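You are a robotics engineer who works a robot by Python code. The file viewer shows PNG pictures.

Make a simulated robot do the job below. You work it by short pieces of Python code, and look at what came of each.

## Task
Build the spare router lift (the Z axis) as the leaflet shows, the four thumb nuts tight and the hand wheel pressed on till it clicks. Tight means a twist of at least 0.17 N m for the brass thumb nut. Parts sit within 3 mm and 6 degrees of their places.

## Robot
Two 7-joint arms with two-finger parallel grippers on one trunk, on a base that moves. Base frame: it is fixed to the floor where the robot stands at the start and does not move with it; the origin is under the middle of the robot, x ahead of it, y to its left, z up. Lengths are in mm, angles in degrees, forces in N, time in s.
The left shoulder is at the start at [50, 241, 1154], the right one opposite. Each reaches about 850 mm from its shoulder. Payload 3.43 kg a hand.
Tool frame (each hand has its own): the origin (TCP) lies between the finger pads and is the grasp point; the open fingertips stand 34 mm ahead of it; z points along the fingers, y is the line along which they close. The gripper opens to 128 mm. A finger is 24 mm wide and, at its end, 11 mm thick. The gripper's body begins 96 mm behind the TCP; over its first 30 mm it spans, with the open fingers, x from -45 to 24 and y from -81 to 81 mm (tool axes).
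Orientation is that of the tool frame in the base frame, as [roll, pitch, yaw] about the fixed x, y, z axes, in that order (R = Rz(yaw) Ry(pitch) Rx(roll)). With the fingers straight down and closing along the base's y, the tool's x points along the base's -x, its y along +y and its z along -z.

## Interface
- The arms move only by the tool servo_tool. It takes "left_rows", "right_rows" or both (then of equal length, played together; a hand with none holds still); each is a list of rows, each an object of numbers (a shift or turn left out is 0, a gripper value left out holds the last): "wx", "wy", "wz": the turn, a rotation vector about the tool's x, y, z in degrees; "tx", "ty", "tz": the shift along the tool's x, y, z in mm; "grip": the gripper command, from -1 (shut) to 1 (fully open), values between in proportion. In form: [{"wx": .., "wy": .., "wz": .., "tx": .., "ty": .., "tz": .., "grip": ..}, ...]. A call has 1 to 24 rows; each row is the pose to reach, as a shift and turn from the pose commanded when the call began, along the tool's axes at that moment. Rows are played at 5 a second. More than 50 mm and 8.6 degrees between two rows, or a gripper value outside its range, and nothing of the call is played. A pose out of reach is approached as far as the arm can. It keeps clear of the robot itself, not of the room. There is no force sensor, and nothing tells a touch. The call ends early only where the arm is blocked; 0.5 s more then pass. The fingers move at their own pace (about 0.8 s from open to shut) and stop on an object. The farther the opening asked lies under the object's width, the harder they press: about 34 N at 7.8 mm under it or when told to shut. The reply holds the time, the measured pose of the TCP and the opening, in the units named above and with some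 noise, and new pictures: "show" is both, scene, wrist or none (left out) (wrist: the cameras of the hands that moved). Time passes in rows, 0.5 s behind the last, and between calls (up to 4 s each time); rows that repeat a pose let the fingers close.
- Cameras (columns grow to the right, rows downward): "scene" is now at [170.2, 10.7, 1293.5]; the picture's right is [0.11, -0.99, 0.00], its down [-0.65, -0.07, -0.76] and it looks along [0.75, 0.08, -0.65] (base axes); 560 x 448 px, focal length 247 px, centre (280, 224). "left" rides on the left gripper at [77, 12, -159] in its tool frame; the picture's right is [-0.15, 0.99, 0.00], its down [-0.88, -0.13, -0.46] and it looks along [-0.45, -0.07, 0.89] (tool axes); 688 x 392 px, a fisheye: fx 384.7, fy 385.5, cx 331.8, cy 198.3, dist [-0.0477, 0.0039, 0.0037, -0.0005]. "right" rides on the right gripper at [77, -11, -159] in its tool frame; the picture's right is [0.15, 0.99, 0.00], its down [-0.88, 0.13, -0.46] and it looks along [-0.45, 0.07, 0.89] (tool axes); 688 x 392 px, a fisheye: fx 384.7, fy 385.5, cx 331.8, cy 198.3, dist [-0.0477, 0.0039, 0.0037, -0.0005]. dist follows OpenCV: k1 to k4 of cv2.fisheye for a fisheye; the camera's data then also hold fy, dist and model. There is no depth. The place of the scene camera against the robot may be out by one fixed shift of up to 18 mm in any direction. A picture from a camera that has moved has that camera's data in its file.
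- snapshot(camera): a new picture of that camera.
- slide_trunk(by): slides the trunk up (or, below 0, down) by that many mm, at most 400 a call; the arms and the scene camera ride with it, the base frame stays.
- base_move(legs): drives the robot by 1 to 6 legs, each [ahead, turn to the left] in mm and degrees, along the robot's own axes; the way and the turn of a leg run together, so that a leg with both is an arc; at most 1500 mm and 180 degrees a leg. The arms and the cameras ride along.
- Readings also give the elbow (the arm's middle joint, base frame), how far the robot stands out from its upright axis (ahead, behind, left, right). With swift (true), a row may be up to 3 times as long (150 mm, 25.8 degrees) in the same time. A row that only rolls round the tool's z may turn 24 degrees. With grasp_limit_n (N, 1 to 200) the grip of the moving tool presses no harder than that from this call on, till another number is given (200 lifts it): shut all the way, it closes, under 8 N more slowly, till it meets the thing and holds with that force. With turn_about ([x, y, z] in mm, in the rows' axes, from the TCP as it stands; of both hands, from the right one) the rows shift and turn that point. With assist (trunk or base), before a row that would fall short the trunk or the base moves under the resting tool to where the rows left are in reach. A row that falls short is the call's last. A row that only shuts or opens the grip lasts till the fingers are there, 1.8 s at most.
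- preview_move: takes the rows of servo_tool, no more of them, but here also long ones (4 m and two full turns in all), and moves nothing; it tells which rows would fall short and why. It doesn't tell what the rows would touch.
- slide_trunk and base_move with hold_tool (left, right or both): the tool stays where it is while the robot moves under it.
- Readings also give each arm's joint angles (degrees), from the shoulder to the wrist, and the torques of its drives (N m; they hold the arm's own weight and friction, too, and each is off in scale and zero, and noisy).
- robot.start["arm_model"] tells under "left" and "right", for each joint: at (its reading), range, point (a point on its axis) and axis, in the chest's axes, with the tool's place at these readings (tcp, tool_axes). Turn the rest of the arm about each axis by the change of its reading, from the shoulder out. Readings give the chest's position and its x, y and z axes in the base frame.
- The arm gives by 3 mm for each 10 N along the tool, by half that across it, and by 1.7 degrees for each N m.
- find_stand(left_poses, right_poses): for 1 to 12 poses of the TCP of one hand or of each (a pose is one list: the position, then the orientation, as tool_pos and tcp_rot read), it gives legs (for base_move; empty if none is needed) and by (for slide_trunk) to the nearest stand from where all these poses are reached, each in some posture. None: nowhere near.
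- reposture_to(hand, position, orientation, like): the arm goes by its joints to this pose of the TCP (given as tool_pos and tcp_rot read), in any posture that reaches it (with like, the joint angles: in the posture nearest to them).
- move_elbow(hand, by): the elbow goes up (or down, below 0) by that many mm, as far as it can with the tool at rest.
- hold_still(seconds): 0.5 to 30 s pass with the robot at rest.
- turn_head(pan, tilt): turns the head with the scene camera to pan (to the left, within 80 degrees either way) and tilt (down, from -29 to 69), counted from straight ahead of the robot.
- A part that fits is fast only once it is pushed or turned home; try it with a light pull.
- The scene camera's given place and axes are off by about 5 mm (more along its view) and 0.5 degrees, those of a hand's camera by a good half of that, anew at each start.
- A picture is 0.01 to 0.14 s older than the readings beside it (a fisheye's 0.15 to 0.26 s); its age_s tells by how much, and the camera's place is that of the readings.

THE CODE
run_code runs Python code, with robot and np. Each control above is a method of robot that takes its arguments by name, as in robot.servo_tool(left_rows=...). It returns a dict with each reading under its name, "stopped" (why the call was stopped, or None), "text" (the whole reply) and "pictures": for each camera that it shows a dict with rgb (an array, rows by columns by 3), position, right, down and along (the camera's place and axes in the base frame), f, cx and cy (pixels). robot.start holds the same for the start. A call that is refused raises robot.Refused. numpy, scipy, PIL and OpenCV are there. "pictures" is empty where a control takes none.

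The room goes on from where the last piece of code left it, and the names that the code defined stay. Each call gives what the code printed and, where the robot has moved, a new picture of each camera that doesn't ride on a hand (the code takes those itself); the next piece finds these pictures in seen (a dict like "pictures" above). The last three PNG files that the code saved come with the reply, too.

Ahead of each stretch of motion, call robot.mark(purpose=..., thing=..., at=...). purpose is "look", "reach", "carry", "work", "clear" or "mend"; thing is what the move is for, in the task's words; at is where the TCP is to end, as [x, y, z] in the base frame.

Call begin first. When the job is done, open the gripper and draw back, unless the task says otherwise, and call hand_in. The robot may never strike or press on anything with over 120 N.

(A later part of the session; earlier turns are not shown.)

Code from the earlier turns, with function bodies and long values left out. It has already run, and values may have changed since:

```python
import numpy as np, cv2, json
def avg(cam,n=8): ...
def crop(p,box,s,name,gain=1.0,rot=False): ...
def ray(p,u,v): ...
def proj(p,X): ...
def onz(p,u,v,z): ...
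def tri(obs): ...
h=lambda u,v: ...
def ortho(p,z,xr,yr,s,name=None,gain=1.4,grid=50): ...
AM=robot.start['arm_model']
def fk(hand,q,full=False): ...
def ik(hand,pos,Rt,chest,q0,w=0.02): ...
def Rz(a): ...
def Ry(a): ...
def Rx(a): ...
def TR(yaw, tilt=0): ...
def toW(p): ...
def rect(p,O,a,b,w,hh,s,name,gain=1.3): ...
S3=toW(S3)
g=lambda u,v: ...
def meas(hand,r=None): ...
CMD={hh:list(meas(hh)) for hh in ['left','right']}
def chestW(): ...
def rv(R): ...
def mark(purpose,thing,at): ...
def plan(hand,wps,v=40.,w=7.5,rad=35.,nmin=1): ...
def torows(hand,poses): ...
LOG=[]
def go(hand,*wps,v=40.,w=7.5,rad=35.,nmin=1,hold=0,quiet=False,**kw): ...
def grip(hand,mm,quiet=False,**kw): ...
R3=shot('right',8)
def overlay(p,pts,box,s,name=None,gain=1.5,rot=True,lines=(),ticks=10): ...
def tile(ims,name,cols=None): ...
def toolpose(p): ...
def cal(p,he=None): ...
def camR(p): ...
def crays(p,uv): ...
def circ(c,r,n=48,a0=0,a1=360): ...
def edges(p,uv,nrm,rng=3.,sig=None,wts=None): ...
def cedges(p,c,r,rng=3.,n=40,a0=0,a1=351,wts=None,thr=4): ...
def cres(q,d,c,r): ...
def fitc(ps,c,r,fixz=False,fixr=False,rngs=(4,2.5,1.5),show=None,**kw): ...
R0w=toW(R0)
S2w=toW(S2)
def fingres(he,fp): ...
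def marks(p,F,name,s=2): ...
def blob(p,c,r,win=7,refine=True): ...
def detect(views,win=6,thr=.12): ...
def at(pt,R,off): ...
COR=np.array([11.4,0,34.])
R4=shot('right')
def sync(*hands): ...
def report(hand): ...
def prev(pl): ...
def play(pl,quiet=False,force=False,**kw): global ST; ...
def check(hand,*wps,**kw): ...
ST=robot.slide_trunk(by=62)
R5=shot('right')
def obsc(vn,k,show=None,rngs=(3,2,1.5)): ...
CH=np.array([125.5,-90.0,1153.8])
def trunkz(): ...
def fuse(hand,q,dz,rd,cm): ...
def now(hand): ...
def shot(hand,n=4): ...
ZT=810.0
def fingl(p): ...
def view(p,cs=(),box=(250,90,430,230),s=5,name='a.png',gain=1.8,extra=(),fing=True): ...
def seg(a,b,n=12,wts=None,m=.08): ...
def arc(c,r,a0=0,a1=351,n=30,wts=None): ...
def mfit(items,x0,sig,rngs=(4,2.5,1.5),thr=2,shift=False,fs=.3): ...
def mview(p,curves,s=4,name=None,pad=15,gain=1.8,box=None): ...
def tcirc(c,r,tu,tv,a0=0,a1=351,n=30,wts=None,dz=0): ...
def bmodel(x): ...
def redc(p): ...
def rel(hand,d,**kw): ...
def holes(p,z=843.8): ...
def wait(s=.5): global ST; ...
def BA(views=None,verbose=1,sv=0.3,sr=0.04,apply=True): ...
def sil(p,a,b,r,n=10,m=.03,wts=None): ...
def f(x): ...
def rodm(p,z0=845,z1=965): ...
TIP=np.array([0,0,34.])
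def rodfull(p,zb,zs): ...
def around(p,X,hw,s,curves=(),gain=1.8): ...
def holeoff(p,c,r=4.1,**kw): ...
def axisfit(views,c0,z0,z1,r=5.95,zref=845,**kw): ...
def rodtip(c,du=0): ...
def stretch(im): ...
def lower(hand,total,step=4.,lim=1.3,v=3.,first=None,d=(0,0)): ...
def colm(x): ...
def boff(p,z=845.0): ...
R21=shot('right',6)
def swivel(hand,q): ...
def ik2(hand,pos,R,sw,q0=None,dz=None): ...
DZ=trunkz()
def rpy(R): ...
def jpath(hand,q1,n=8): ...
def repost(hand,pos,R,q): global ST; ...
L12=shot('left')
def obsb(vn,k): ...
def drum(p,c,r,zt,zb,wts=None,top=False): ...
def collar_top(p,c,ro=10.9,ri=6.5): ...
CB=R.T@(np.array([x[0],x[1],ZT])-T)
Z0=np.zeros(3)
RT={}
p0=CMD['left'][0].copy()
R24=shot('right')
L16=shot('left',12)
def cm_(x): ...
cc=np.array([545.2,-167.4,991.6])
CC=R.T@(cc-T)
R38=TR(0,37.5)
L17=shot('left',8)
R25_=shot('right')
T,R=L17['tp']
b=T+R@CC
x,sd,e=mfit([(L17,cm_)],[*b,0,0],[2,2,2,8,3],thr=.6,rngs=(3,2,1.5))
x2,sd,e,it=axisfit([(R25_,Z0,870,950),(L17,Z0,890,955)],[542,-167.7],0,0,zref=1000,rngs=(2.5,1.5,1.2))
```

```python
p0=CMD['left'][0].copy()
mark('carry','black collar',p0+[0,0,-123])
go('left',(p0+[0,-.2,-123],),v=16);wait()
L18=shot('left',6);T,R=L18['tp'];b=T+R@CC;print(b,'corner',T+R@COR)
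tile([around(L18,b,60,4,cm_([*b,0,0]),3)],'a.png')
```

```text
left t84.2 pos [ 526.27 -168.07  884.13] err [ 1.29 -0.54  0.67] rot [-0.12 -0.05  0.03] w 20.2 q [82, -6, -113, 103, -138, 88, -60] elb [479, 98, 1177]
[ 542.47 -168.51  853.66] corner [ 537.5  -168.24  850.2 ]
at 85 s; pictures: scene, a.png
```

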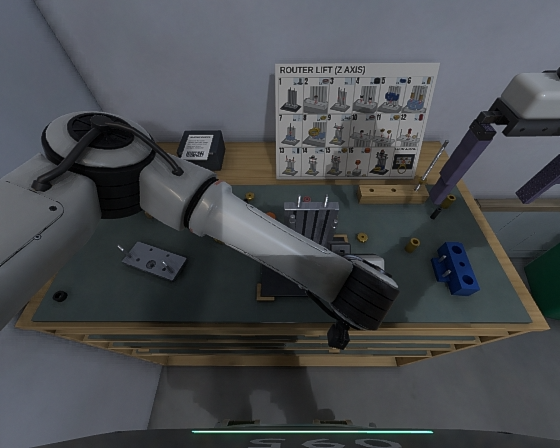

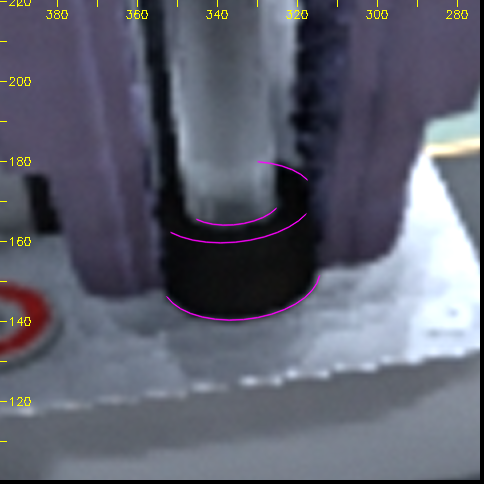

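```python
p0=CMD['left'][0].copy();Rr=CMD['left'][1]
mark('clear','black collar',p0+[-50,30,70])
play({'left':[(p0+[-.5,0,-1.5],Rr,26.)]*3},quiet=True,grasp_limit_n=200)
go('left',(p0+[-45,0,45],Rr,34),(p0+[-55,60,85],TR(15,30),40),rad=20)
L19=shot('left');tile([around(L19,[541,-168,850],50,4,[],2)],'a.png')
c2=np.array([470.5,403.,822])
for dz in (75,40):
  for yaw in (65,80):
    Rc=TR(yaw,27)
    for zz in (814,860):
        q,e,el,s=ik2('left',at([c2[0],c2[1]-3,zz],Rc,COR),Rc,-32,np.array([0,50,-8,120,-155,100,-80.]),dz);print(dz,yaw,zz,np.round(q),e,np.round(el),s)
Rc=TR(78,27);t=at([c2[0]-2,c2[1]-10,856],Rc,COR)
q,e,el,s=ik2('left',t,Rc,-36,np.array([0,50,-8,120,-155,100,-80.]));print(q,e,el,s);jpath('left',q,10)
```

```text
left t87.4 pos [ 469.42 -106.31  969.89] err [-0.56  1.22  1.43] rot [-0.06  0.08 -0.26] w 39.2 q [94, -1, -103, 119, -114, 98, -44] elb [482, 128, 1244]
75 65 814 [ -16.   47.    6.  121. -159.   96. -100.] 0.0 [ 136.  380. 1023.] -32
75 65 860 [ -14.   51.   10.  126. -154.  103. -100.] 0.0 [ 146.  393. 1036.] -32
75 80 814 [  -8.   49.   -2.  117. -158.  104.  -84.] 0.0 [ 168.  385. 1024.] -32
75 80 860 [  -5.   52.    2.  122. -153.  110.  -84.] 0.0 [ 178.  396. 1038.] -32
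40 65 814 [ -15.   50.    9.  125. -155.  101. -100.] 0.0 [143. 390. 997.] -32
40 65 860 [ -12.   53.   13.  129. -149.  108. -100.] 0.0 [ 157.  402. 1012.] -32
40 80 814 [  -6.   51.    1.  121. -154.  109.  -84.] 0.0 [175. 393. 999.] -32
40 80 860 [  -2.   56.    3.  124. -148.  114.  -83.] 0.1 [ 188.  408. 1020.] -31
[  -6.21   48.14    3.22  123.1  -156.94  110.94  -88.41] 0.0 [ 173.06  382.73 1021.55] -36
[ 486. -102.  940.] z [ 0.48  0.13 -0.87] elb [ 485.  126. 1244.] wr [ 355. -136. 1174.]
[ 478. -133.  947.] z [ 0.39 -0.03 -0.92] elb [ 484.  155. 1188.] wr [ 374. -124. 1196.]
[ 491. -140.  956.] z [ 0.32 -0.16 -0.93] elb [ 470.  185. 1133.] wr [ 404.  -99. 1208.]
[ 518. -120.  955.] z [ 0.3  -0.22 -0.93] elb [ 444.  216. 1084.] wr [ 438.  -59. 1205.]
[548. -72. 940.] z [ 0.3  -0.23 -0.93] elb [ 408.  246. 1042.] wr [ 468.   -9. 1190.]
[569.   0. 912.] z [ 0.3  -0.18 -0.94] elb [ 363.  276. 1012.] wr [ 487.   49. 1165.]
[571.  92. 880.] z [ 0.29 -0.07 -0.95] elb [314. 305. 994.] wr [ 493.  111. 1138.]
[553. 195. 854.] z [ 0.25  0.08 -0.96] elb [263. 333. 989.] wr [ 485.  173. 1114.]
[517. 302. 844.] z [ 0.18  0.26 -0.95] elb [215. 359. 998.] wr [ 468.  232. 1100.]
[471. 403. 858.] z [ 0.09  0.44 -0.89] elb [ 173.  383. 1018.] wr [ 445.  283. 1099.]
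at 87 s; pictures: scene, a.png
```

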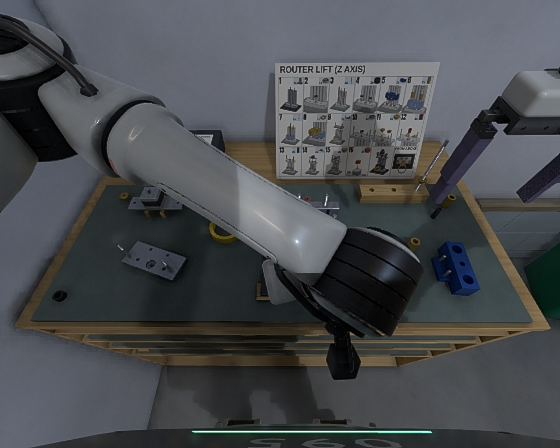

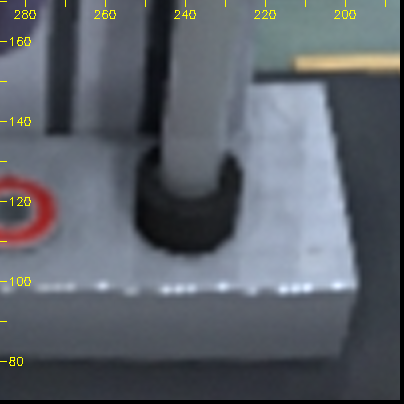

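```python
def handpts(w=40):
    P=[]
    for sg in (1,-1):
        for z,th in ((34,10),(10,12),(-12,25),(-50,25),(-96,25)):
            for x in (-12,12): P+=[[x,sg*w/2,z],[x,sg*(w/2+th),z]]
    for z in (-96,-126,-160):
        for x in (-45,24):
            for y in np.linspace(-90,90,7): P.append([x,y,z])
    P+=[[77+a,b_,-159+c] for a in (-20,22) for b_ in (-30,30) for c in (-25,15)]
    return np.array(P,float)
OB={'table':([401,-640,0],[1020,480,810]),'wall':([-500,490,0],[1500,600,2500]),'col':([565,-183,810],[584,-82,1019]),'rods':([530,-178,810],[552,-85,1006]),'block':([520,-202,810],[584,-61,846]),
    'plate':([495,145,810],[605,310,823]),'studA':([557,276,810],[567,287,882]),'studB':([518,167,810],[528,178,882]),'motor':([685,180,810],[740,335,895]),'ring':([600,0,810],[690,110,831])}
def bd(P,b): 
    d=np.maximum(np.maximum(np.array(b[0])-P,P-np.array(b[1])),0);return np.linalg.norm(d,axis=1).min()
def clear(T,R,w=40,ob=None):
    P=handpts(w)@R.T+T;return {k:bd(P,b) for k,b in (ob or OB).items()}
def jclear(hand,q0,q1,n=25,w=40):
    c=CH+[0,0,DZ];m={};ev=-1e9
    for s in np.linspace(0,1,n):
        T,R,P=fk(hand,q0+(q1-q0)*s,True);ev=max(ev,P[3][1]+c[1])
        for k,v_ in clear(T+c,R,w).items(): m[k]=min(m.get(k,1e9),v_)
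    return {k:round(v_) for k,v_ in m.items() if v_<60},round(ev)
DZ=trunkz();q0=np.array(ST['left_joint angles'])
Rc=TR(68,27);t=at([c2[0]-4,c2[1]-12,862],Rc,COR)
qe,e,el,s=ik2('left',t,Rc,-38,np.array([-10,50,4,120,-155,100,-95.]));print(qe,e,el,s,clear(t,Rc))
for p,yaw,tl,sw in [((480,120,930),30,20,-28),((480,180,930),30,20,-32),((500,200,940),20,22,-32),((480,250,920),40,22,-35),((470,60,930),20,20,-25)]:
    R=TR(yaw,tl);qv,e,el,s=ik2('left',at(p,R,COR),R,sw,np.array([40,35,-40,130,-145,100,-90.]))
    print(p,np.round(qv),e,s,jclear('left',q0,qv),jclear('left',qv,qe))
```

```text
[ -11.15   45.96    9.75  127.25 -157.4   108.25 -100.31] 0.0 [ 153.6   376.29 1012.57] -38 {'table': np.float64(51.72760570015623), 'wall': np.float64(68.4304335906603), 'col': np.float64(327.646100192504), 'rods': np.float64(317.6342146410799), 'block': np.float64(334.00629125570964), 'plate': np.float64(79.36250026798724), 'studA': np.float64(90.45701843334554), 'studB': np.float64(140.19781826923168), 'motor': np.float64(176.34053324451781), 'ring': np.float64(242.74404779396056)}
(480, 120, 930) [  55.   47.  -63.  140. -125.  114.  -72.] 0.2 -21 ({'col': 56, 'rods': 23}, 365) ({'table': 52, 'plate': 47, 'studA': 9, 'studB': 23}, 376)
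(480, 180, 930) [  35.   55.  -40.  142. -129.  114.  -88.] 0.2 -27 ({'col': 55, 'rods': 22, 'studB': 55}, 396) ({'table': 52, 'plate': 54, 'studA': 22, 'studB': 37}, 396)
(500, 200, 940) [  25.   54.  -24.  141. -132.  112. -108.] 0.0 -32 ({'col': 44, 'rods': 13, 'studB': 55}, 397) ({'table': 52, 'plate': 58, 'studA': 29, 'studB': 51}, 397)
(480, 250, 920) [  13.   56.  -16.  140. -137.  114.  -96.] 0.2 -31 ({'col': 42, 'rods': 11, 'studB': 35}, 404) ({'table': 52, 'plate': 60, 'studA': 40}, 404)
(470, 60, 930) [  61.   37.  -72.  139. -125.  114.  -71.] 0.1 -21 ({'rods': 27}, 321) ({'table': 50, 'plate': 41, 'studA': 8, 'studB': 9}, 376)
at 87 s; pictures: none, as the robot has not moved
```

```python
from scipy.optimize import minimize
lo,hi=np.array(AM['left']['range']).T;HP=handpts(40);OBA=np.array([b for k,b in OB.items() if k!='table'],float)
def score(qa,qb,n=9):
    c=CH+[0,0,DZ];o=[]
    for s in np.linspace(0,1,n)[1:]:
        T,R,P=fk('left',qa+(qb-qa)*s,True);X=HP@R.T+T+c
        d=np.linalg.norm(np.maximum(np.maximum(OBA[:,None,0]-X,X-OBA[:,None,1]),0),axis=2).min()
        o+=[d,X[:,2].min()-810,415-(P[3][1]+c[1])]
    return np.array(o)
def cost(qv):
    o=np.r_[score(q0,qv,12),score(qv,qe,12),(qv-lo)*6,(hi-qv)*6];return np.log(np.sum(np.exp(-o/4)))*4+.01*np.abs(qv-(q0+qe)/2).sum()
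o=minimize(cost,np.array([35,52,-40,138,-129,108,-88.]),method='Powell',options=dict(maxfev=1500));qv=o.x
T,R=fk('left',qv);T=T+CH+[0,0,DZ];print(qv,o.fun,T+R@TIP,R[:,2],swivel('left',qv),jclear('left',q0,qv),jclear('left',qv,qe))
```

```text
code65:12: RuntimeWarning: overflow encountered in exp
  o=np.r_[score(q0,qv,12),score(qv,qe,12),(qv-lo)*6,(hi-qv)*6];return np.log(np.sum(np.exp(-o/4)))*4+.01*np.abs(qv-(q0+qe)/2).sum()
[ 43.27   8.54  77.9  135.59 -20.47 103.28 -72.25] -35.39623642781118 [ 231.89  153.42 1304.42] [-0.11 -0.93  0.36] -130.4732951718476 ({'rods': 27}, 216) ({'table': 52, 'studA': 46}, 376)
at 87 s; pictures: none, as the robot has not moved
```

```python
from scipy.special import logsumexp
qi=np.array([35,52,-40,138,-129,108,-88.])
def cost(qv):
    o=np.r_[score(q0,qv,12),score(qv,qe,12),(qv-lo)*6,(hi-qv)*6];return logsumexp(-o/4)*4+.012*np.sum((qv-qi)**2)
o=minimize(cost,qi,method='L-BFGS-B',bounds=list(zip(qi-18,qi+18)),options=dict(maxfun=500,eps=.05));qv=o.x
T,R=fk('left',qv);T=T+CH+[0,0,DZ];print(qv,o.fun,T+R@TIP,R[:,2],swivel('left',qv),jclear('left',q0,qv),jclear('left',qv,qe))
jpath('left',qv,5)
```

```text
[  35.78   50.92  -34.12  139.67 -121.63  109.99  -87.72] -15.490376392833976 [501.84 137.13 949.22] [ 0.29 -0.02 -0.96] -31.611514307566825 ({'col': 55, 'rods': 22}, 385) ({'table': 52, 'plate': 53, 'studA': 19, 'studB': 40}, 385)
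[ 486. -102.  940.] z [ 0.48  0.13 -0.87] elb [ 485.  126. 1244.] wr [ 355. -136. 1174.]
[ 472. -101.  952.] z [ 0.31 -0.05 -0.95] elb [ 478.  196. 1171.] wr [ 387.  -88. 1209.]
[487. -57. 960.] z [ 0.24 -0.16 -0.96] elb [ 440.  265. 1110.] wr [ 421.  -15. 1218.]
[504.  28. 954.] z [ 0.26 -0.15 -0.95] elb [ 379.  329. 1073.] wr [ 435.   69. 1212.]
[502. 137. 949.] z [ 0.29 -0.02 -0.96] elb [ 308.  385. 1070.] wr [ 423.  143. 1207.]
at 87 s; pictures: none, as the robot has not moved
```

```python
Rc=TR(68,27);t=at([c2[0]-4,c2[1]-12,870],Rc,COR)
mark('reach','second black collar',t)
repost('left',T,R,qv)
qe,e,el,s=ik2('left',t,Rc,-38,qe);jc=jclear('left',np.array(ST['left_joint angles']),qe);print(qe,e,jc)
if min(jc[0].values())>14 and jc[1]<400:
    repost('left',t,Rc,qe);wait()
    L20=shot('left');marks(L20,{'c2':[*c2,11]},'a.png',1.5)
```

```text
None stands out [467.0, 280.0, 550.0, 569.0]
left t89.9 pos [491.45 137.77 981.84] err [-0.42 -0.13  0.12] rot [-0.21 -0.21 -0.15] w 39.2 q [37, 53, -36, 140, -121, 108, -87] elb [307, 392, 1080]
swivel -29.535396232372282
[ -10.49   46.56   10.24  127.9  -156.38  109.53 -100.25] 0.0 ({'table': 60, 'studA': 24, 'studB': 44}, 391)
None stands out [467.0, 280.0, 556.0, 569.0]
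left t92.2 pos [463.64 386.53 905.24] err [-0.88  0.42 -0.23] rot [-0.12 -0.22 -0.06] w 39.2 q [-12, 51, 9, 128, -153, 107, -96] elb [151, 397, 1034]
swivel -32.882386122487844
at 93 s; pictures: scene, a.png
```

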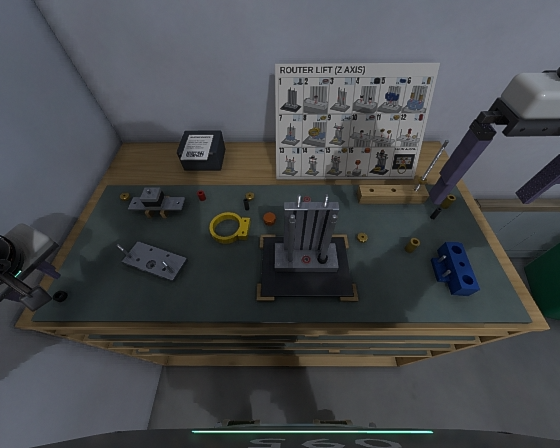

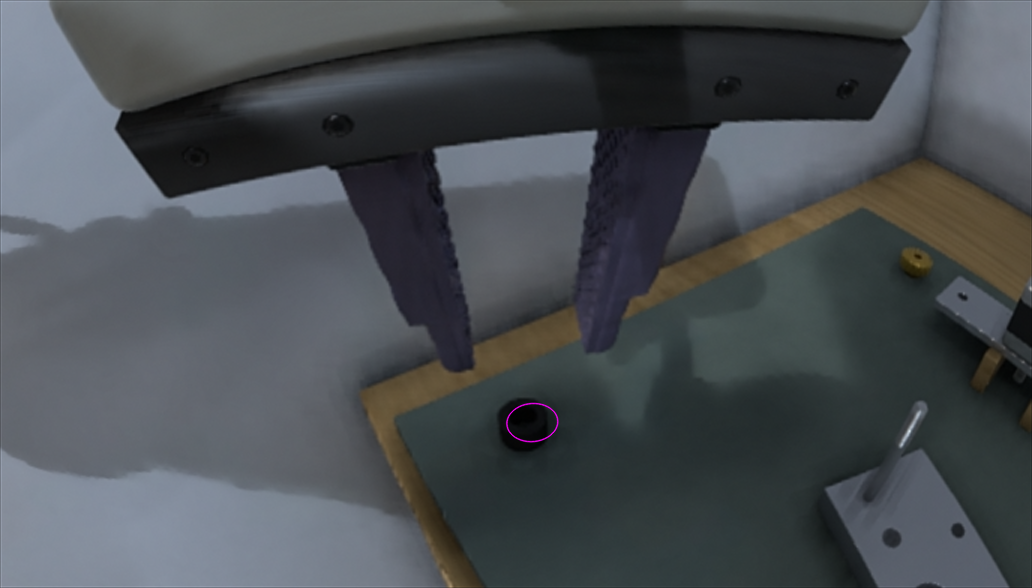

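```python
x,sd,e=mfit([(L20,lambda x:drum(L20,x,10.9,822,ZT))],[467,407],[5,5],thr=1,rngs=(5,3,1.5));print(x,e);c2=np.array([x[0],x[1],822])
im0=around(L20,c2,30,5,drum(L20,c2,10.9,822,ZT),3)
fw=Rz(68)@np.array([1,0,0.]);c2t=c2-.7*fw
t=at(np.array([c2t[0],c2t[1],ZT+3.5])-4*fw,Rc,COR)
mark('reach','second black collar',t);sync('left')
go('left',(t+[0,0,25],Rc,36),v=20);print(ST['stands out'])
assert ST['stands out'][2]<566
go('left',(t,Rc,34),v=14);print(ST['stands out'])
grip('left',15,grasp_limit_n=200);wait()
L21=shot('left');T,R=L21['tp']
x,sd,e=mfit([(L21,lambda x:drum(L21,x,10.9,822,ZT)[:2])],[*c2[:2]],[3,3],thr=1);print(x,e)
CB=R.T@(np.array([x[0],x[1],ZT])-T);print('collar bottom in tool',CB)
tile([im0,around(L21,c2,40,4,drum(L21,x,10.9,822,ZT),3)],'a.png')
```

```text
[468.6  408.44] 0.12
left t94.0 pos [465.61 399.59 873.95] err [ 0.74  0.4  -0.02] rot [0.07 0.15 0.03] w 36.3 q [-17, 60, 4, 123, -149, 96, -88] elb [154, 420, 1073]
[467.0, 280.0, 584.0, 569.0]
Traceback (most recent call last):
  File "code68", line 8, in <module>
    assert ST['stands out'][2]<566
           ^^^^^^^^^^^^^^^^^^^^^^^
AssertionError
at 94 s; pictures: scene
```

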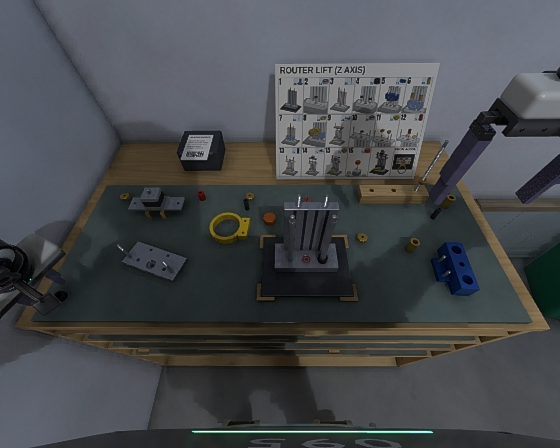

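```python
print(ST['left_joint angles'],ST['left_joint torques'],swivel('left',ST['left_joint angles']))
mark('mend','elbow away from the wall',CMD['left'][0])
ST=robot.move_elbow(hand='left',by=-60);print(ST['stopped'],ST['stands out'],ST['left_joint angles'],ST['left_joint torques'],swivel('left',ST['left_joint angles']));report('left')
print([l for l in ST['text'].split('\n') if l.split(':')[0] not in ST])
for l in LOG[-3:]: print(l[6],l[7])
```

```text
[-16.6, 60.0, 3.6, 123.4, -149.0, 95.9, -87.5] [2.53, 8.66, 5.11, 4.43, -0.22, -0.11, 0.05] -19.49924071511135
None [467.0, 280.0, 534.0, 569.0] [-13.6, 45.1, 10.1, 123.5, -158.9, 102.8, -101.8] [3.67, 8.73, 3.81, 5.02, -0.37, -0.11, 0.16] -36.92530653859645
left t95.0 pos [466.11 399.18 874.41] err [ 1.25 -0.01  0.44] rot [-0.08  0.14 -0.09] w 36.3 q [-14, 45, 10, 124, -159, 103, -102] elb [142, 372, 1015]
[]
[81.7, -6.6, -113.3, 103.3, -137.8, 88.2, -59.4] [11.15, 0.34, 5.92, 1.56, -0.33, 0.24, 0.08]
[94.2, -1.0, -102.7, 119.3, -113.5, 98.3, -44.2] [9.02, 0.72, 5.12, 1.19, -0.26, 0.3, 0.17]
[-16.6, 60.0, 3.6, 123.4, -149.0, 95.9, -87.5] [2.53, 8.66, 5.11, 4.43, -0.22, -0.11, 0.05]
at 95 s; pictures: scene
```

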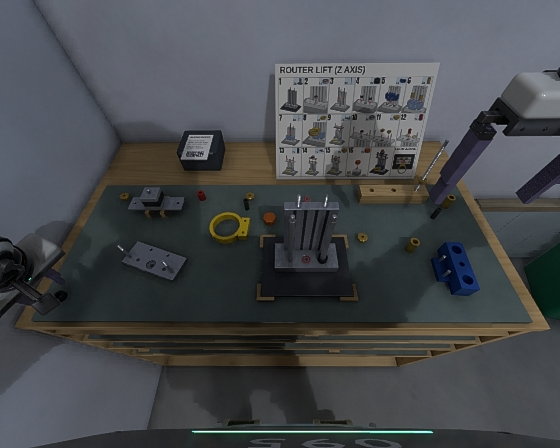

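```python
mark('reach','second black collar',t)
ST=robot.slide_trunk(by=-25);print(ST['stopped'],ST['stands out']);wait();sync('left','right');T,R=now('left');print('corner',T+R@COR)
grip('left',15);print(ST['stands out']);wait()
L21=shot('left');T,R=L21['tp']
x,sd,e=mfit([(L21,lambda x:drum(L21,x,10.9,822,ZT)[:2])],[*c2[:2]],[3,3],thr=1);print(x,e)
CB=R.T@(np.array([x[0],x[1],ZT])-T);print('collar bottom in tool',CB)
tile([im0,around(L21,c2,40,4,drum(L21,x,10.9,822,ZT),3)],'a.png')
```

```text
None [467.0, 280.0, 532.0, 569.0]
corner [467.96 404.46 813.98]
left t97.4 pos [466.06 399.48 849.45] err [-0.01 -0.03 -0.  ] rot [-0.  0.  0.] w 21.4 q [-13, 45, 10, 124, -160, 103, -102] elb [142, 373, 983]
[467.0, 280.0, 532.0, 569.0]
[470.18 409.17] 0.14
collar bottom in tool [ 8.52 -0.3  39.93]
at 98 s; pictures: scene, a.png
```

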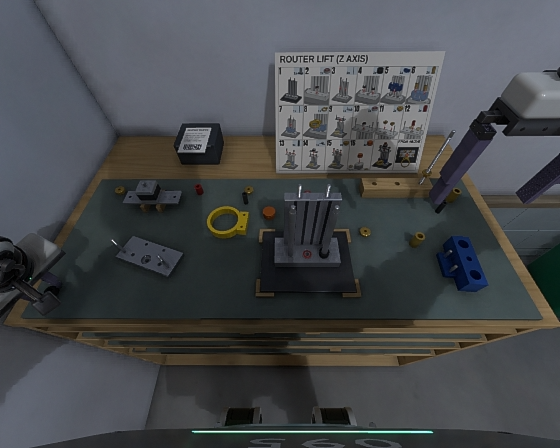

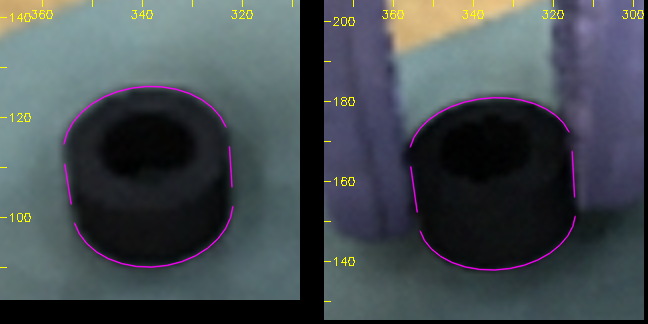

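```python
print(ST['left_gripper_width'])
R27=TR(0,27);t=at([535,-90,1030],R27,CB)
mark('carry','second black collar',t)
ST=robot.slide_trunk(by=26);sync('left','right');DZ=trunkz();print(DZ,ST['left_gripper_width'])
q0=np.array(ST['left_joint angles'])
qf,e,el,s=ik2('left',t,R27,2,np.array([95,12,-90,119,-112,97,-75.]));print(qf,e,jclear('left',q0,qf,w=22))
for qv2 in [np.array([37,53,-36,140,-121,108,-87.]),np.array([30,48,-22,136,-125,108,-95.]),np.array([40,46,-32,135,-118,108,-95.]),np.array([25,46,-12,138,-125,110,-100.])]:
    T,R=fk('left',qv2);print(T+CH+[0,0,DZ]+R@TIP,jclear('left',q0,qv2,w=22),jclear('left',qv2,qf,w=22))
```

```text
21.4
74.0 21.4
[  96.44   13.47  -85.2   118.75 -107.75   99.3   -77.01] 0.0 ({'table': 25, 'wall': 59, 'col': 0, 'rods': 11, 'plate': 16, 'studA': 0, 'studB': 34}, 371)
[501.51 139.64 950.93] ({'table': 28, 'wall': 59, 'plate': 40, 'studA': 8, 'studB': 38}, 392) ({'col': 22, 'rods': 16}, 392)
[544.13 148.7  970.85] ({'table': 28, 'wall': 59, 'plate': 43, 'studA': 11, 'studB': 55}, 376) ({'col': 22, 'rods': 25}, 376)
[530.58 101.57 977.2 ] ({'table': 28, 'wall': 59, 'plate': 37, 'studA': 5, 'studB': 40}, 371) ({'col': 24, 'rods': 23}, 367)
[544.12 160.83 987.57] ({'table': 28, 'wall': 59, 'plate': 48, 'studA': 17}, 371) ({'col': 29, 'rods': 28}, 371)
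at 99 s; pictures: scene
```

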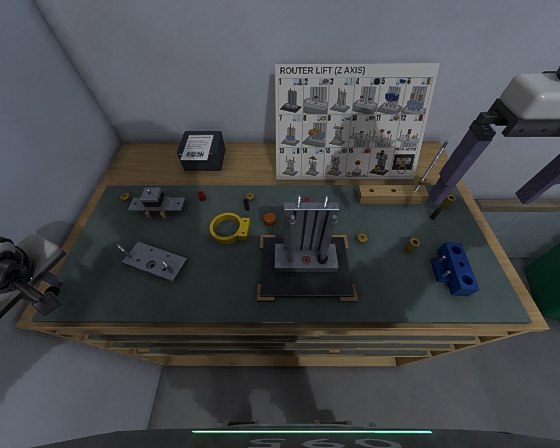

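```python
sA=tri([(cal(L12),687-324/2,391-634/2),(cal(L20),687-920/1.5,391-406/1.5),(cal(S3),*g(245,567))]);print(sA)
sB=tri([(cal(S3),*g(368,611)),(cal(S2w),*g(192,716)),(cal(R0w),*h(1183,428))]);print(sB)
OB['studA']=([sA[0][0]-4,sA[0][1]-4,810],[sA[0][0]+4,sA[0][1]+4,sA[0][2]+2]);OBA=np.array([b for k,b in OB.items() if k!='table'],float);HP=np.r_[handpts(22),[[20,0,38],[0,0,45],[10,0,42]]]
qi=np.array([25,46,-12,138,-125,106,-100.])
def cost(qv):
    o=np.r_[score(q0,qv,14)[3:],score(qv,qf,10)[:-6]];return logsumexp(-o/4)*4+.01*np.sum((qv-qi)**2)
bnd=list(zip(qi-25,qi+25));bnd[3]=(110,139);bnd[5]=(70,106)
o=minimize(cost,qi,method='L-BFGS-B',bounds=bnd,options=dict(maxfun=400,eps=.05));qv=o.x
T,R=fk('left',qv);T=T+CH+[0,0,DZ];print(qv,o.fun,T+R@TIP,R[:,2],swivel('left',qv),jclear('left',q0,qv,w=22),jclear('left',qv,qf,w=22))
```

```text
(array([564.89, 284.68, 873.08]), [array([-1.1, -2.7]), array([ 0.1, -0.6]), array([-0.5, -0.8])])
(array([576.71, 242.06, 765.34]), [array([-1.4,  3.5]), array([4.6, 3. ]), array([1.7, 8.2])])
[  40.77   32.62    5.56  139.   -136.41  104.12  -99.74] -39.85933936277129 [ 639.77  172.82 1221.81] [ 0.9  -0.18 -0.39] -68.1163004897617 ({'table': 28, 'wall': 59, 'studA': 59}, 371) ({'col': 29, 'rods': 28}, 320)
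at 99 s; pictures: none, as the robot has not moved
```

```python
qv=np.array([28,45,-13,138,-126,106,-100.]);T,R=fk('left',qv);T=T+CH+[0,0,DZ];u_,s_,vt=np.linalg.svd(R);R=u_@vt
a,b_=jclear('left',q0,qv,w=22),jclear('left',qv,qf,w=22);print(T+R@TIP,R[:,2],a,b_)
assert min(a[0].values())>=20
repost('left',T,R,qv)
jc=jclear('left',np.array(ST['left_joint angles']),qf,w=22);print(jc);assert min(jc[0].values())>=18 and jc[1]<400
repost('left',t,R27,qf);wait()
L22=shot('left',6);R26=shot('right');T,R=L22['tp'];b=T+R@CB;print(b)
x2,sd,e,it=axisfit([(R26,Z0,880,985),(L22,Z0,905,985)],[541,-96],0,0,zref=1000,rngs=(2.5,1.5,1.2));print(x2,sd,e)
x,sd,e=mfit([(L22,cm_)],[b[0],b[1],b[2]+6,0,0],[2,2,.3,8,3],thr=.6,rngs=(3,2,1.5));print(x,sd,e)
top=np.array([x2[0],x2[1],1005.]);cv=[arc(top,3.3),arc(top-[0,0,11.5],6)]
tile([around(L22,top+[0,0,10],55,4,cm_(x)+it[1][1](x2)+cv,2),around(R26,top,45,5,it[0][1](x2)+cv,2)],'a.png')
```

```text
[ 567.01  141.16 1011.73] [ 0.51 -0.16 -0.84] ({'table': 28, 'wall': 59, 'plate': 50, 'studA': 20}, 371) ({'col': 29, 'rods': 28}, 367)
None stands out [467.0, 280.0, 566.0, 569.0]
left t101.2 pos [ 548.75  146.97 1040.19] err [-0.9   0.33 -0.25] rot [ 0.08  0.08 -0.18] w 21.4 q [33, 56, -22, 138, -120, 96, -94] elb [292, 401, 1088]
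swivel -31.94771303908287
({'col': 29, 'rods': 27}, 404)
Traceback (most recent call last):
  File "code73", line 6, in <module>
    jc=jclear('left',np.array(ST['left_joint angles']),qf,w=22);print(jc);assert min(jc[0].values())>=18 and jc[1]<400
                                                                                 ^^^^^^^^^^^^^^^^^^^^^^^^^^^^^^^^^^^^^
AssertionError
at 101 s; pictures: scene
```

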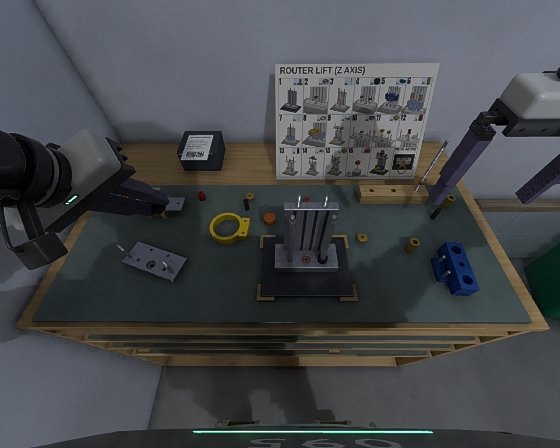

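```python
repost('left',t,R27,qf);wait()
L22=shot('left',6);R26=shot('right');T,R=L22['tp'];b=T+R@CB;print(b)
x2,sd,e,it=axisfit([(R26,Z0,880,985),(L22,Z0,905,985)],[541,-96],0,0,zref=1000,rngs=(2.5,1.5,1.2));print(x2,sd,e)
x,sd,e=mfit([(L22,cm_)],[b[0],b[1],b[2]+6,0,0],[2,2,.3,8,3],thr=.6,rngs=(3,2,1.5));print(x,sd,e)
top=np.array([x2[0],x2[1],1005.]);cv=[arc(top,3.3),arc(top-[0,0,11.5],6)]
tile([around(L22,top+[0,0,10],55,4,cm_(x)+it[1][1](x2)+cv,2),around(R26,top,45,5,it[0][1](x2)+cv,2)],'a.png')
```

```text
None stands out [467.0, 280.0, 351.0, 569.0]
left t103.8 pos [ 524.17  -89.76 1068.83] err [-0.29 -0.06 -0.62] rot [-0.04  0.05  0.08] w 21.4 q [96, 13, -85, 119, -108, 100, -77] elb [480, 206, 1261]
swivel 1.857403026942479
[ 534.97  -90.41 1029.99]
[541.28 -96.25  -0.59  -0.05   6.11] [0.39 0.5  0.5  0.72 0.13] 0.12
[ 534.94  -90.27 1035.9     1.4     4.09] [0.43 0.13 0.38 1.07 1.28] 0.11
at 104 s; pictures: scene, a.png
```

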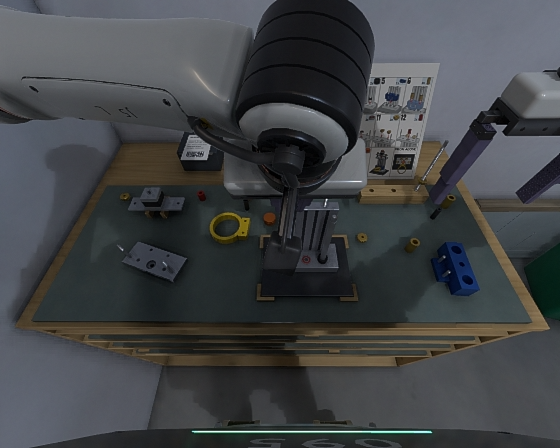

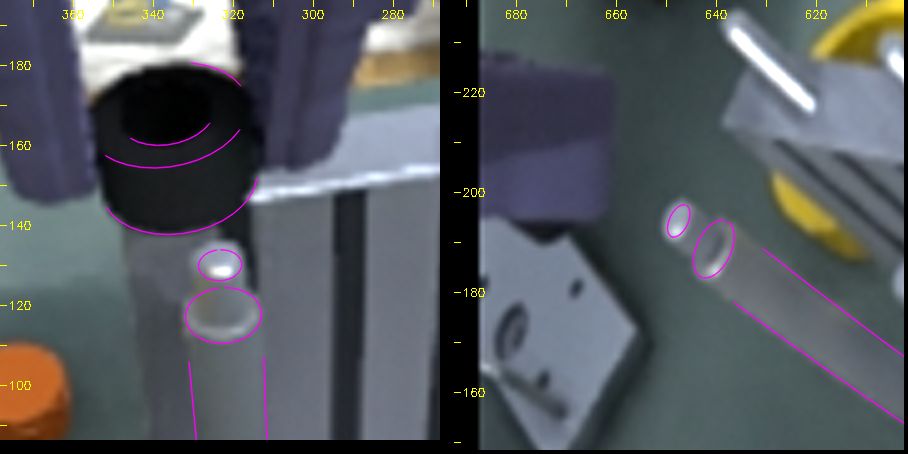

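```python
sync('left');d=np.array([541.0-534.95,-96.2+90.3,0]);p0=CMD['left'][0].copy()
go('left',(p0+d+[0,0,-14],),(p0+d+[0,0,-29],),v=8,rad=4,grasp_limit_n=3);wait()
L23=shot('left',8);R27_=shot('right');T,R=L23['tp'];b=T+R@CB;print(b)
x2,sd,e,it=axisfit([(R27_,Z0,880,975),(L23,Z0,905,975)],[541,-96],0,0,zref=1000,rngs=(2,1.5,1.2));print(x2,sd,e)
def cm2(p):
    def m(x):
        Rm=Ry(x[3])@Rx(-x[4]);c=np.array(x[:3]);return cm_(x)+sil(p,c-Rm[:,2]*6,c+Rm[:,2]*6,10.7,5,.15)
    return m
x,sd,e=mfit([(L23,cm2(L23))],[b[0],b[1],b[2]+6,0,0],[2,2,.3,8,3],thr=.6,rngs=(3,2,1.5));print(x,sd,e)
top=np.array([x2[0],x2[1],1005.]);cv=[arc(top,3.3),arc(top-[0,0,11.5],6)]
tile([around(L23,top,40,6,[],3),around(L23,top,40,6,cm2(L23)(x)+it[1][1](x2)+cv,3)],'a.png')
```

```text
left t105.9 pos [ 530.32  -94.86 1040.38] err [-0.11  1.09 -0.05] rot [-0.02 -0.02  0.05] w 21.9 q [94, 13, -89, 118, -112, 97, -76] elb [483, 197, 1249]
[ 540.63  -95.15 1000.83]
[541.07 -96.15  -0.49   0.25   6.21] [0.43 0.41 0.54 0.66 0.12] 0.16
[ 540.57  -94.92 1006.88    1.08    3.04] [0.39 0.1  0.35 1.15 1.22] 0.12
at 106 s; pictures: scene, a.png
```

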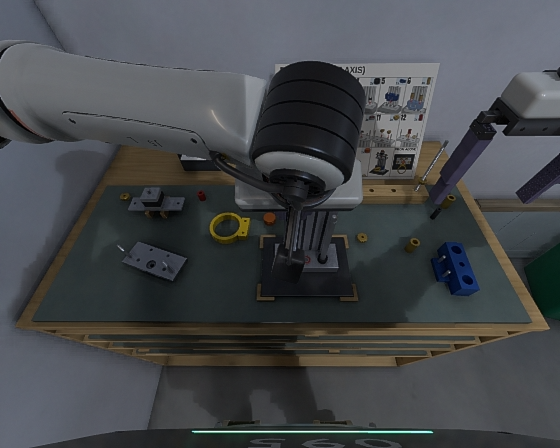

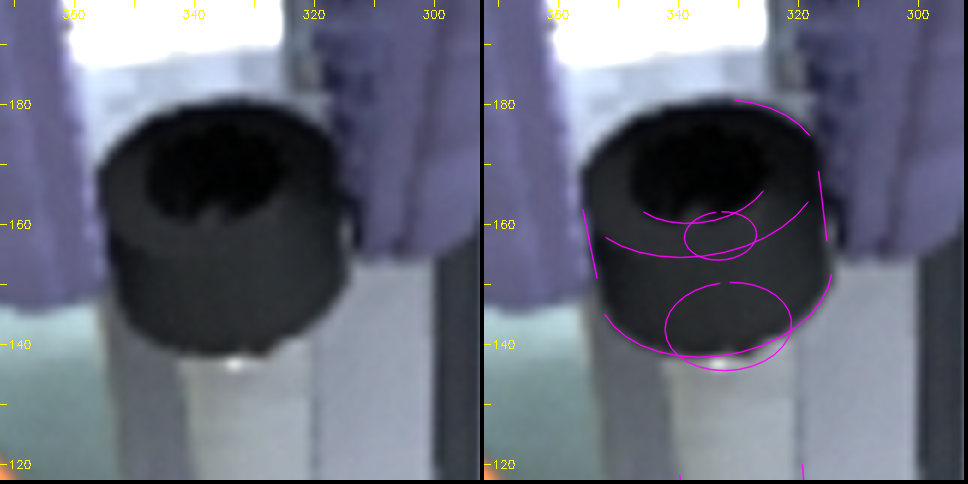

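```python
T,R=L23['tp'];CC=R.T@(x[:3]-T);sync('left')
Rn=Rx(3.2)@Ry(-1)@R
go('left',(at([540.9,-96.1,1003],Rn,CC),Rn),(at([540.9,-96.1,980],Rn,CC),Rn),v=5,w=3,rad=1);wait()
L24=shot('left',8);R28=shot('right');T,R=L24['tp'];b=T+R@CC;print(b)
x,sd,e=mfit([(L24,cm2(L24))],[*b,0,0],[2,2,2,8,3],thr=.6,rngs=(3,2,1.5));print(x,sd,e)
x2,sd,e,it=axisfit([(R28,Z0,870,950),(L24,Z0,890,955)],[541,-96],0,0,zref=1000,rngs=(2.5,1.5,1.2));print(x2,sd,e)
tile([around(L24,b,45,5,cm_(x),3)],'a.png')
```

```text
left t108.7 pos [ 530.76  -99.41 1013.31] err [ 0.93 -1.58  0.14] rot [ 0.32 -0.25  0.07] w 21.8 q [92, 9, -93, 116, -115, 98, -75] elb [482, 181, 1240]
[542.   -97.48 980.3 ]
[541.72 -97.53 981.39  -4.92  -2.63] [1.44 0.13 1.4  5.87 2.23] 0.1
[540.94 -97.51  -0.5   -0.93   5.95] [0.76 0.42 0.79 0.56 0.09] 0.17
at 109 s; pictures: scene, a.png
```

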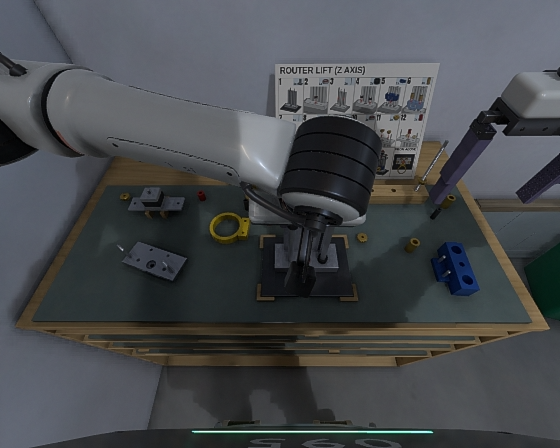

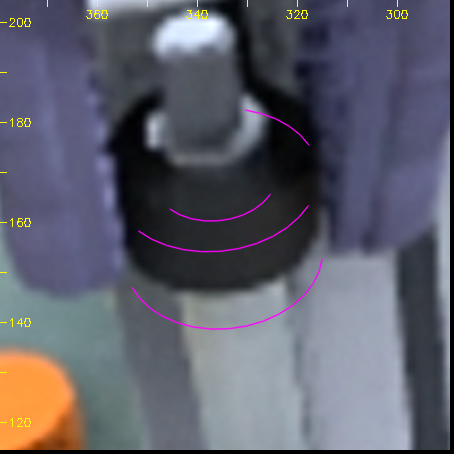

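```python
p0=CMD['left'][0].copy()
go('left',(p0+[-.8,1.5,-2],),(p0+[-.8,1.5,-27],),v=6,rad=1,grasp_limit_n=6);wait()
L25=shot('left',8);T,R=L25['tp'];b=T+R@CC;print(b)
x,sd,e=mfit([(L25,cm2(L25))],[*(b+[0,0,6]),0,0],[1,1,4,8,3],thr=.6,rngs=(3,2,1.5));print(x,sd,e)
tile([around(L25,b,45,5,[],4),around(L25,b,45,5,cm_(x),4)],'a.png')
```

```text
left t110.9 pos [529.06 -97.57 986.31] err [ 0.03 -1.23  0.15] rot [0.16 0.14 0.02] w 21.8 q [90, 9, -96, 116, -119, 96, -74] elb [486, 184, 1224]
[539.63 -95.53 953.24]
[539.57 -95.86 958.99  -1.2   -3.39] [0.85 0.1  0.77 1.74 1.61] 0.11
at 111 s; pictures: scene, a.png
```

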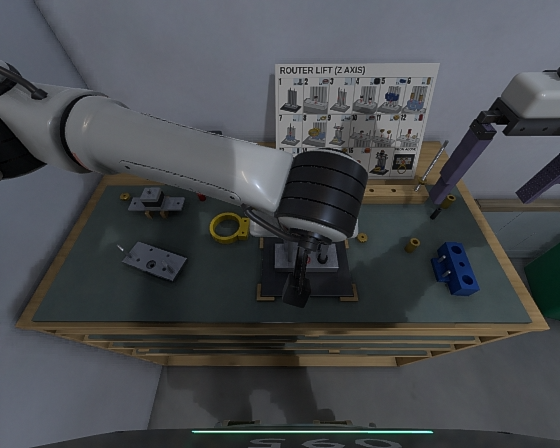

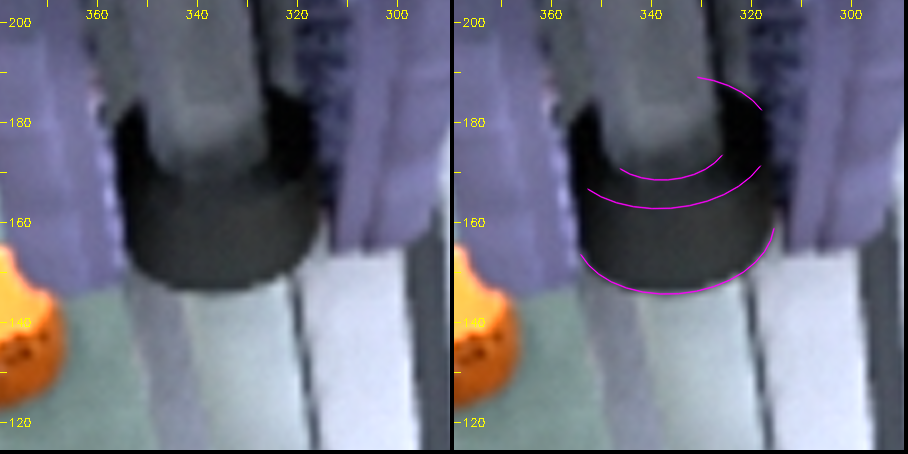

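```python
T,R=L25['tp'];CC=R.T@(x[:3]-T);e0=T-CMD['left'][0]
R28_=TR(0,28)
t=at([540.6,-95.8,857],R28_,CC)-e0*[1,.5,1];mark('carry','second black collar',t)
go('left',(t+[0,0,85],R28_),(t,),v=16,w=2,rad=3);wait()
L26=shot('left',6);T,R=L26['tp'];b=T+R@CC;print(b,'corner',T+R@COR)
tile([around(L26,b,60,4,cm_([*b,0,0]),3)],'a.png')
```

```text
left t113.5 pos [530.68 -95.1  884.38] err [0.68 0.1  0.19] rot [ 0.19 -0.06 -0.43] w 21.8 q [80, 11, -107, 113, -134, 85, -71] elb [479, 188, 1167]
[541.53 -94.77 857.01] corner [536.42 -94.63 849.1 ]
at 114 s; pictures: scene, a.png
```

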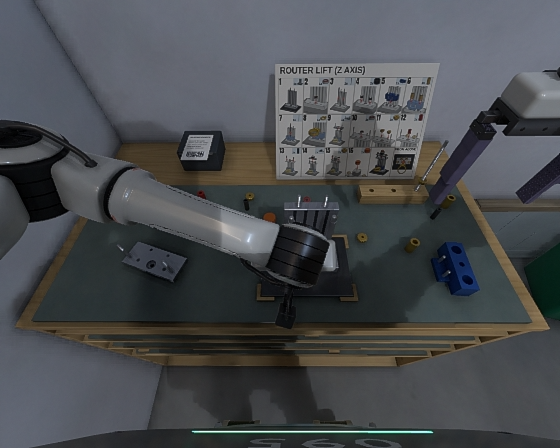

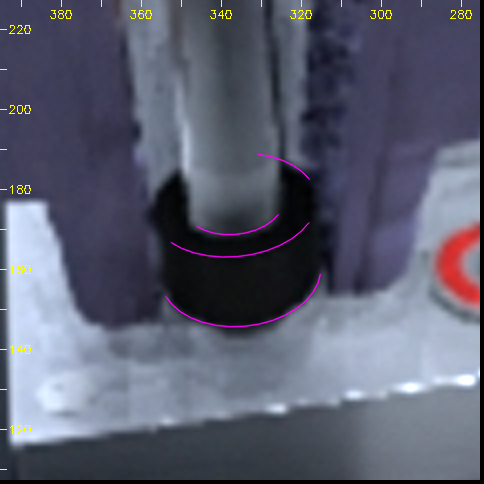

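```python
p0=CMD['left'][0].copy();Rr=CMD['left'][1]
mark('clear','second black collar',[630,95,1110])
play({'left':[(p0+[-.5,-.5,-1],Rr,27.)]*3},quiet=True,grasp_limit_n=200)
go('left',(p0+[-42,0,45],Rr,30),([482,-40,985],TR(0,24)),([530,55,1075],TR(-4,10)),([630,95,1110],TR(-8,0),30),rad=35);wait();print(ST['stands out'])
L27=shot('left',8);R29=shot('right',8);S7=shot('scene',8)
def carm(x,parts='top'):
    # x: cu,cv,cz(top),yaw(of shelf side),halfL,front,back
    Rm=Rz(x[3]);c=np.array(x[:3]);P=lambda a,b,z=0:c+Rm@np.array([a,b,z])
    return [seg(P(x[5],-x[4]),P(x[5],x[4])),seg(P(-x[6],-x[4]),P(-x[6],x[4])),seg(P(-x[6],x[4]),P(x[5],x[4]),6),seg(P(-x[6],-x[4]),P(x[5],-x[4]),6),arc(P(0,36),10.4),arc(P(0,-36),10.4),arc(P(0,0),5.3)]
x,sd,e=mfit([(p,carm) for p in (R29,R21,R3,R4,R5)],[526,-469.1,849.7,85,55,19,19],[2,2,1,3,5,5,5],shift=.4);print(x,sd,e);CAR=x
Rm=Rz(x[3]);c=np.array(x[:3])
ims=[rect(cal(p),c+Rm@np.array([70,70,z-849.7]),Rm@np.array([0,-1.,0]),Rm@np.array([-1.,0,0]),140,100,3.5,None,1.8) for p,z in ((R29,849.7),(R29,820),(R5,820))]
ims.append(around(L27,[541,-130,900],90,2,[],1.5))
tile(ims,'a.png',2)
```

```text
left t117.7 pos [ 630.31   93.35 1109.17] err [ 0.31 -1.65 -0.83] rot [-0.05  0.27 -0.17] w 29.4 q [99, 35, -82, 86, -83, 104, -136] elb [438, 314, 1273]
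[553.0, 280.0, 469.0, 569.0]
[ 526.09 -468.97  849.77   84.82   56.16   18.15   17.86] [0.21 0.19 0.33 0.07 0.1  0.09 0.1 ] 0.11
at 118 s; pictures: scene, a.png
```

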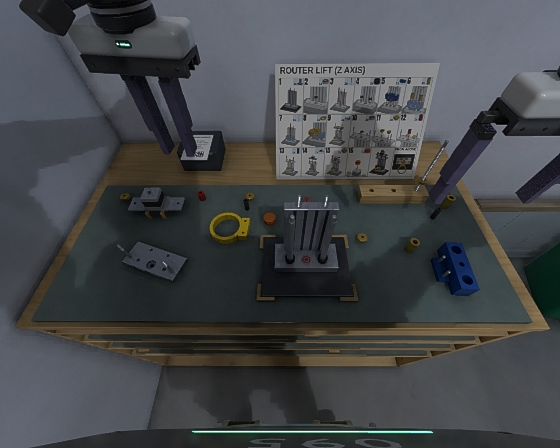

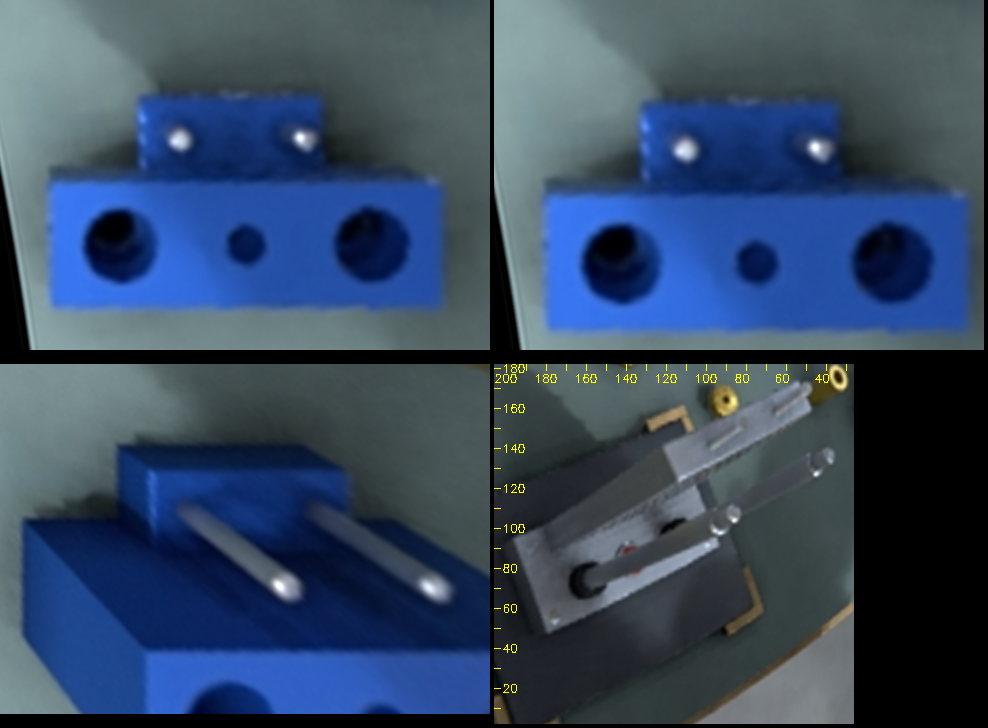

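```python
yawC=CAR[3]-180;Rc=TR(yawC,30);fw=Rz(yawC)@np.array([1,0,0.])
gp=np.array([CAR[0],CAR[1],820.])-4*fw;t=at(gp,Rc,COR)
mark('reach','blue carriage',t);sync('right')
go('right',(t+[0,0,45],Rc,128));wait()
R30_=shot('right',6)
x,sd,e=mfit([(R30_,lambda x:carm([x[0],x[1],849.8,x[2],56.15,18,18]))],[CAR[0],CAR[1],CAR[3]],[2,2,3]);print(x,sd,e)
mview(R30_,carm([x[0],x[1],849.8,x[2],56.15,18,18]),2,'a.png',box=(0,0,688,392),gain=1.4);
```

```text
right t121.9 pos [ 526.14 -457.23  899.53] err [-0.96  0.66 -0.61] rot [-0.   -0.13  0.14] w 127.8 q [84, 54, -106, 110, -114, 99, -26] elb [369, -571, 1202]
[ 524.16 -472.05   84.98] [0.06 0.07 0.13] 0.26
at 122 s; pictures: scene, a.png
```

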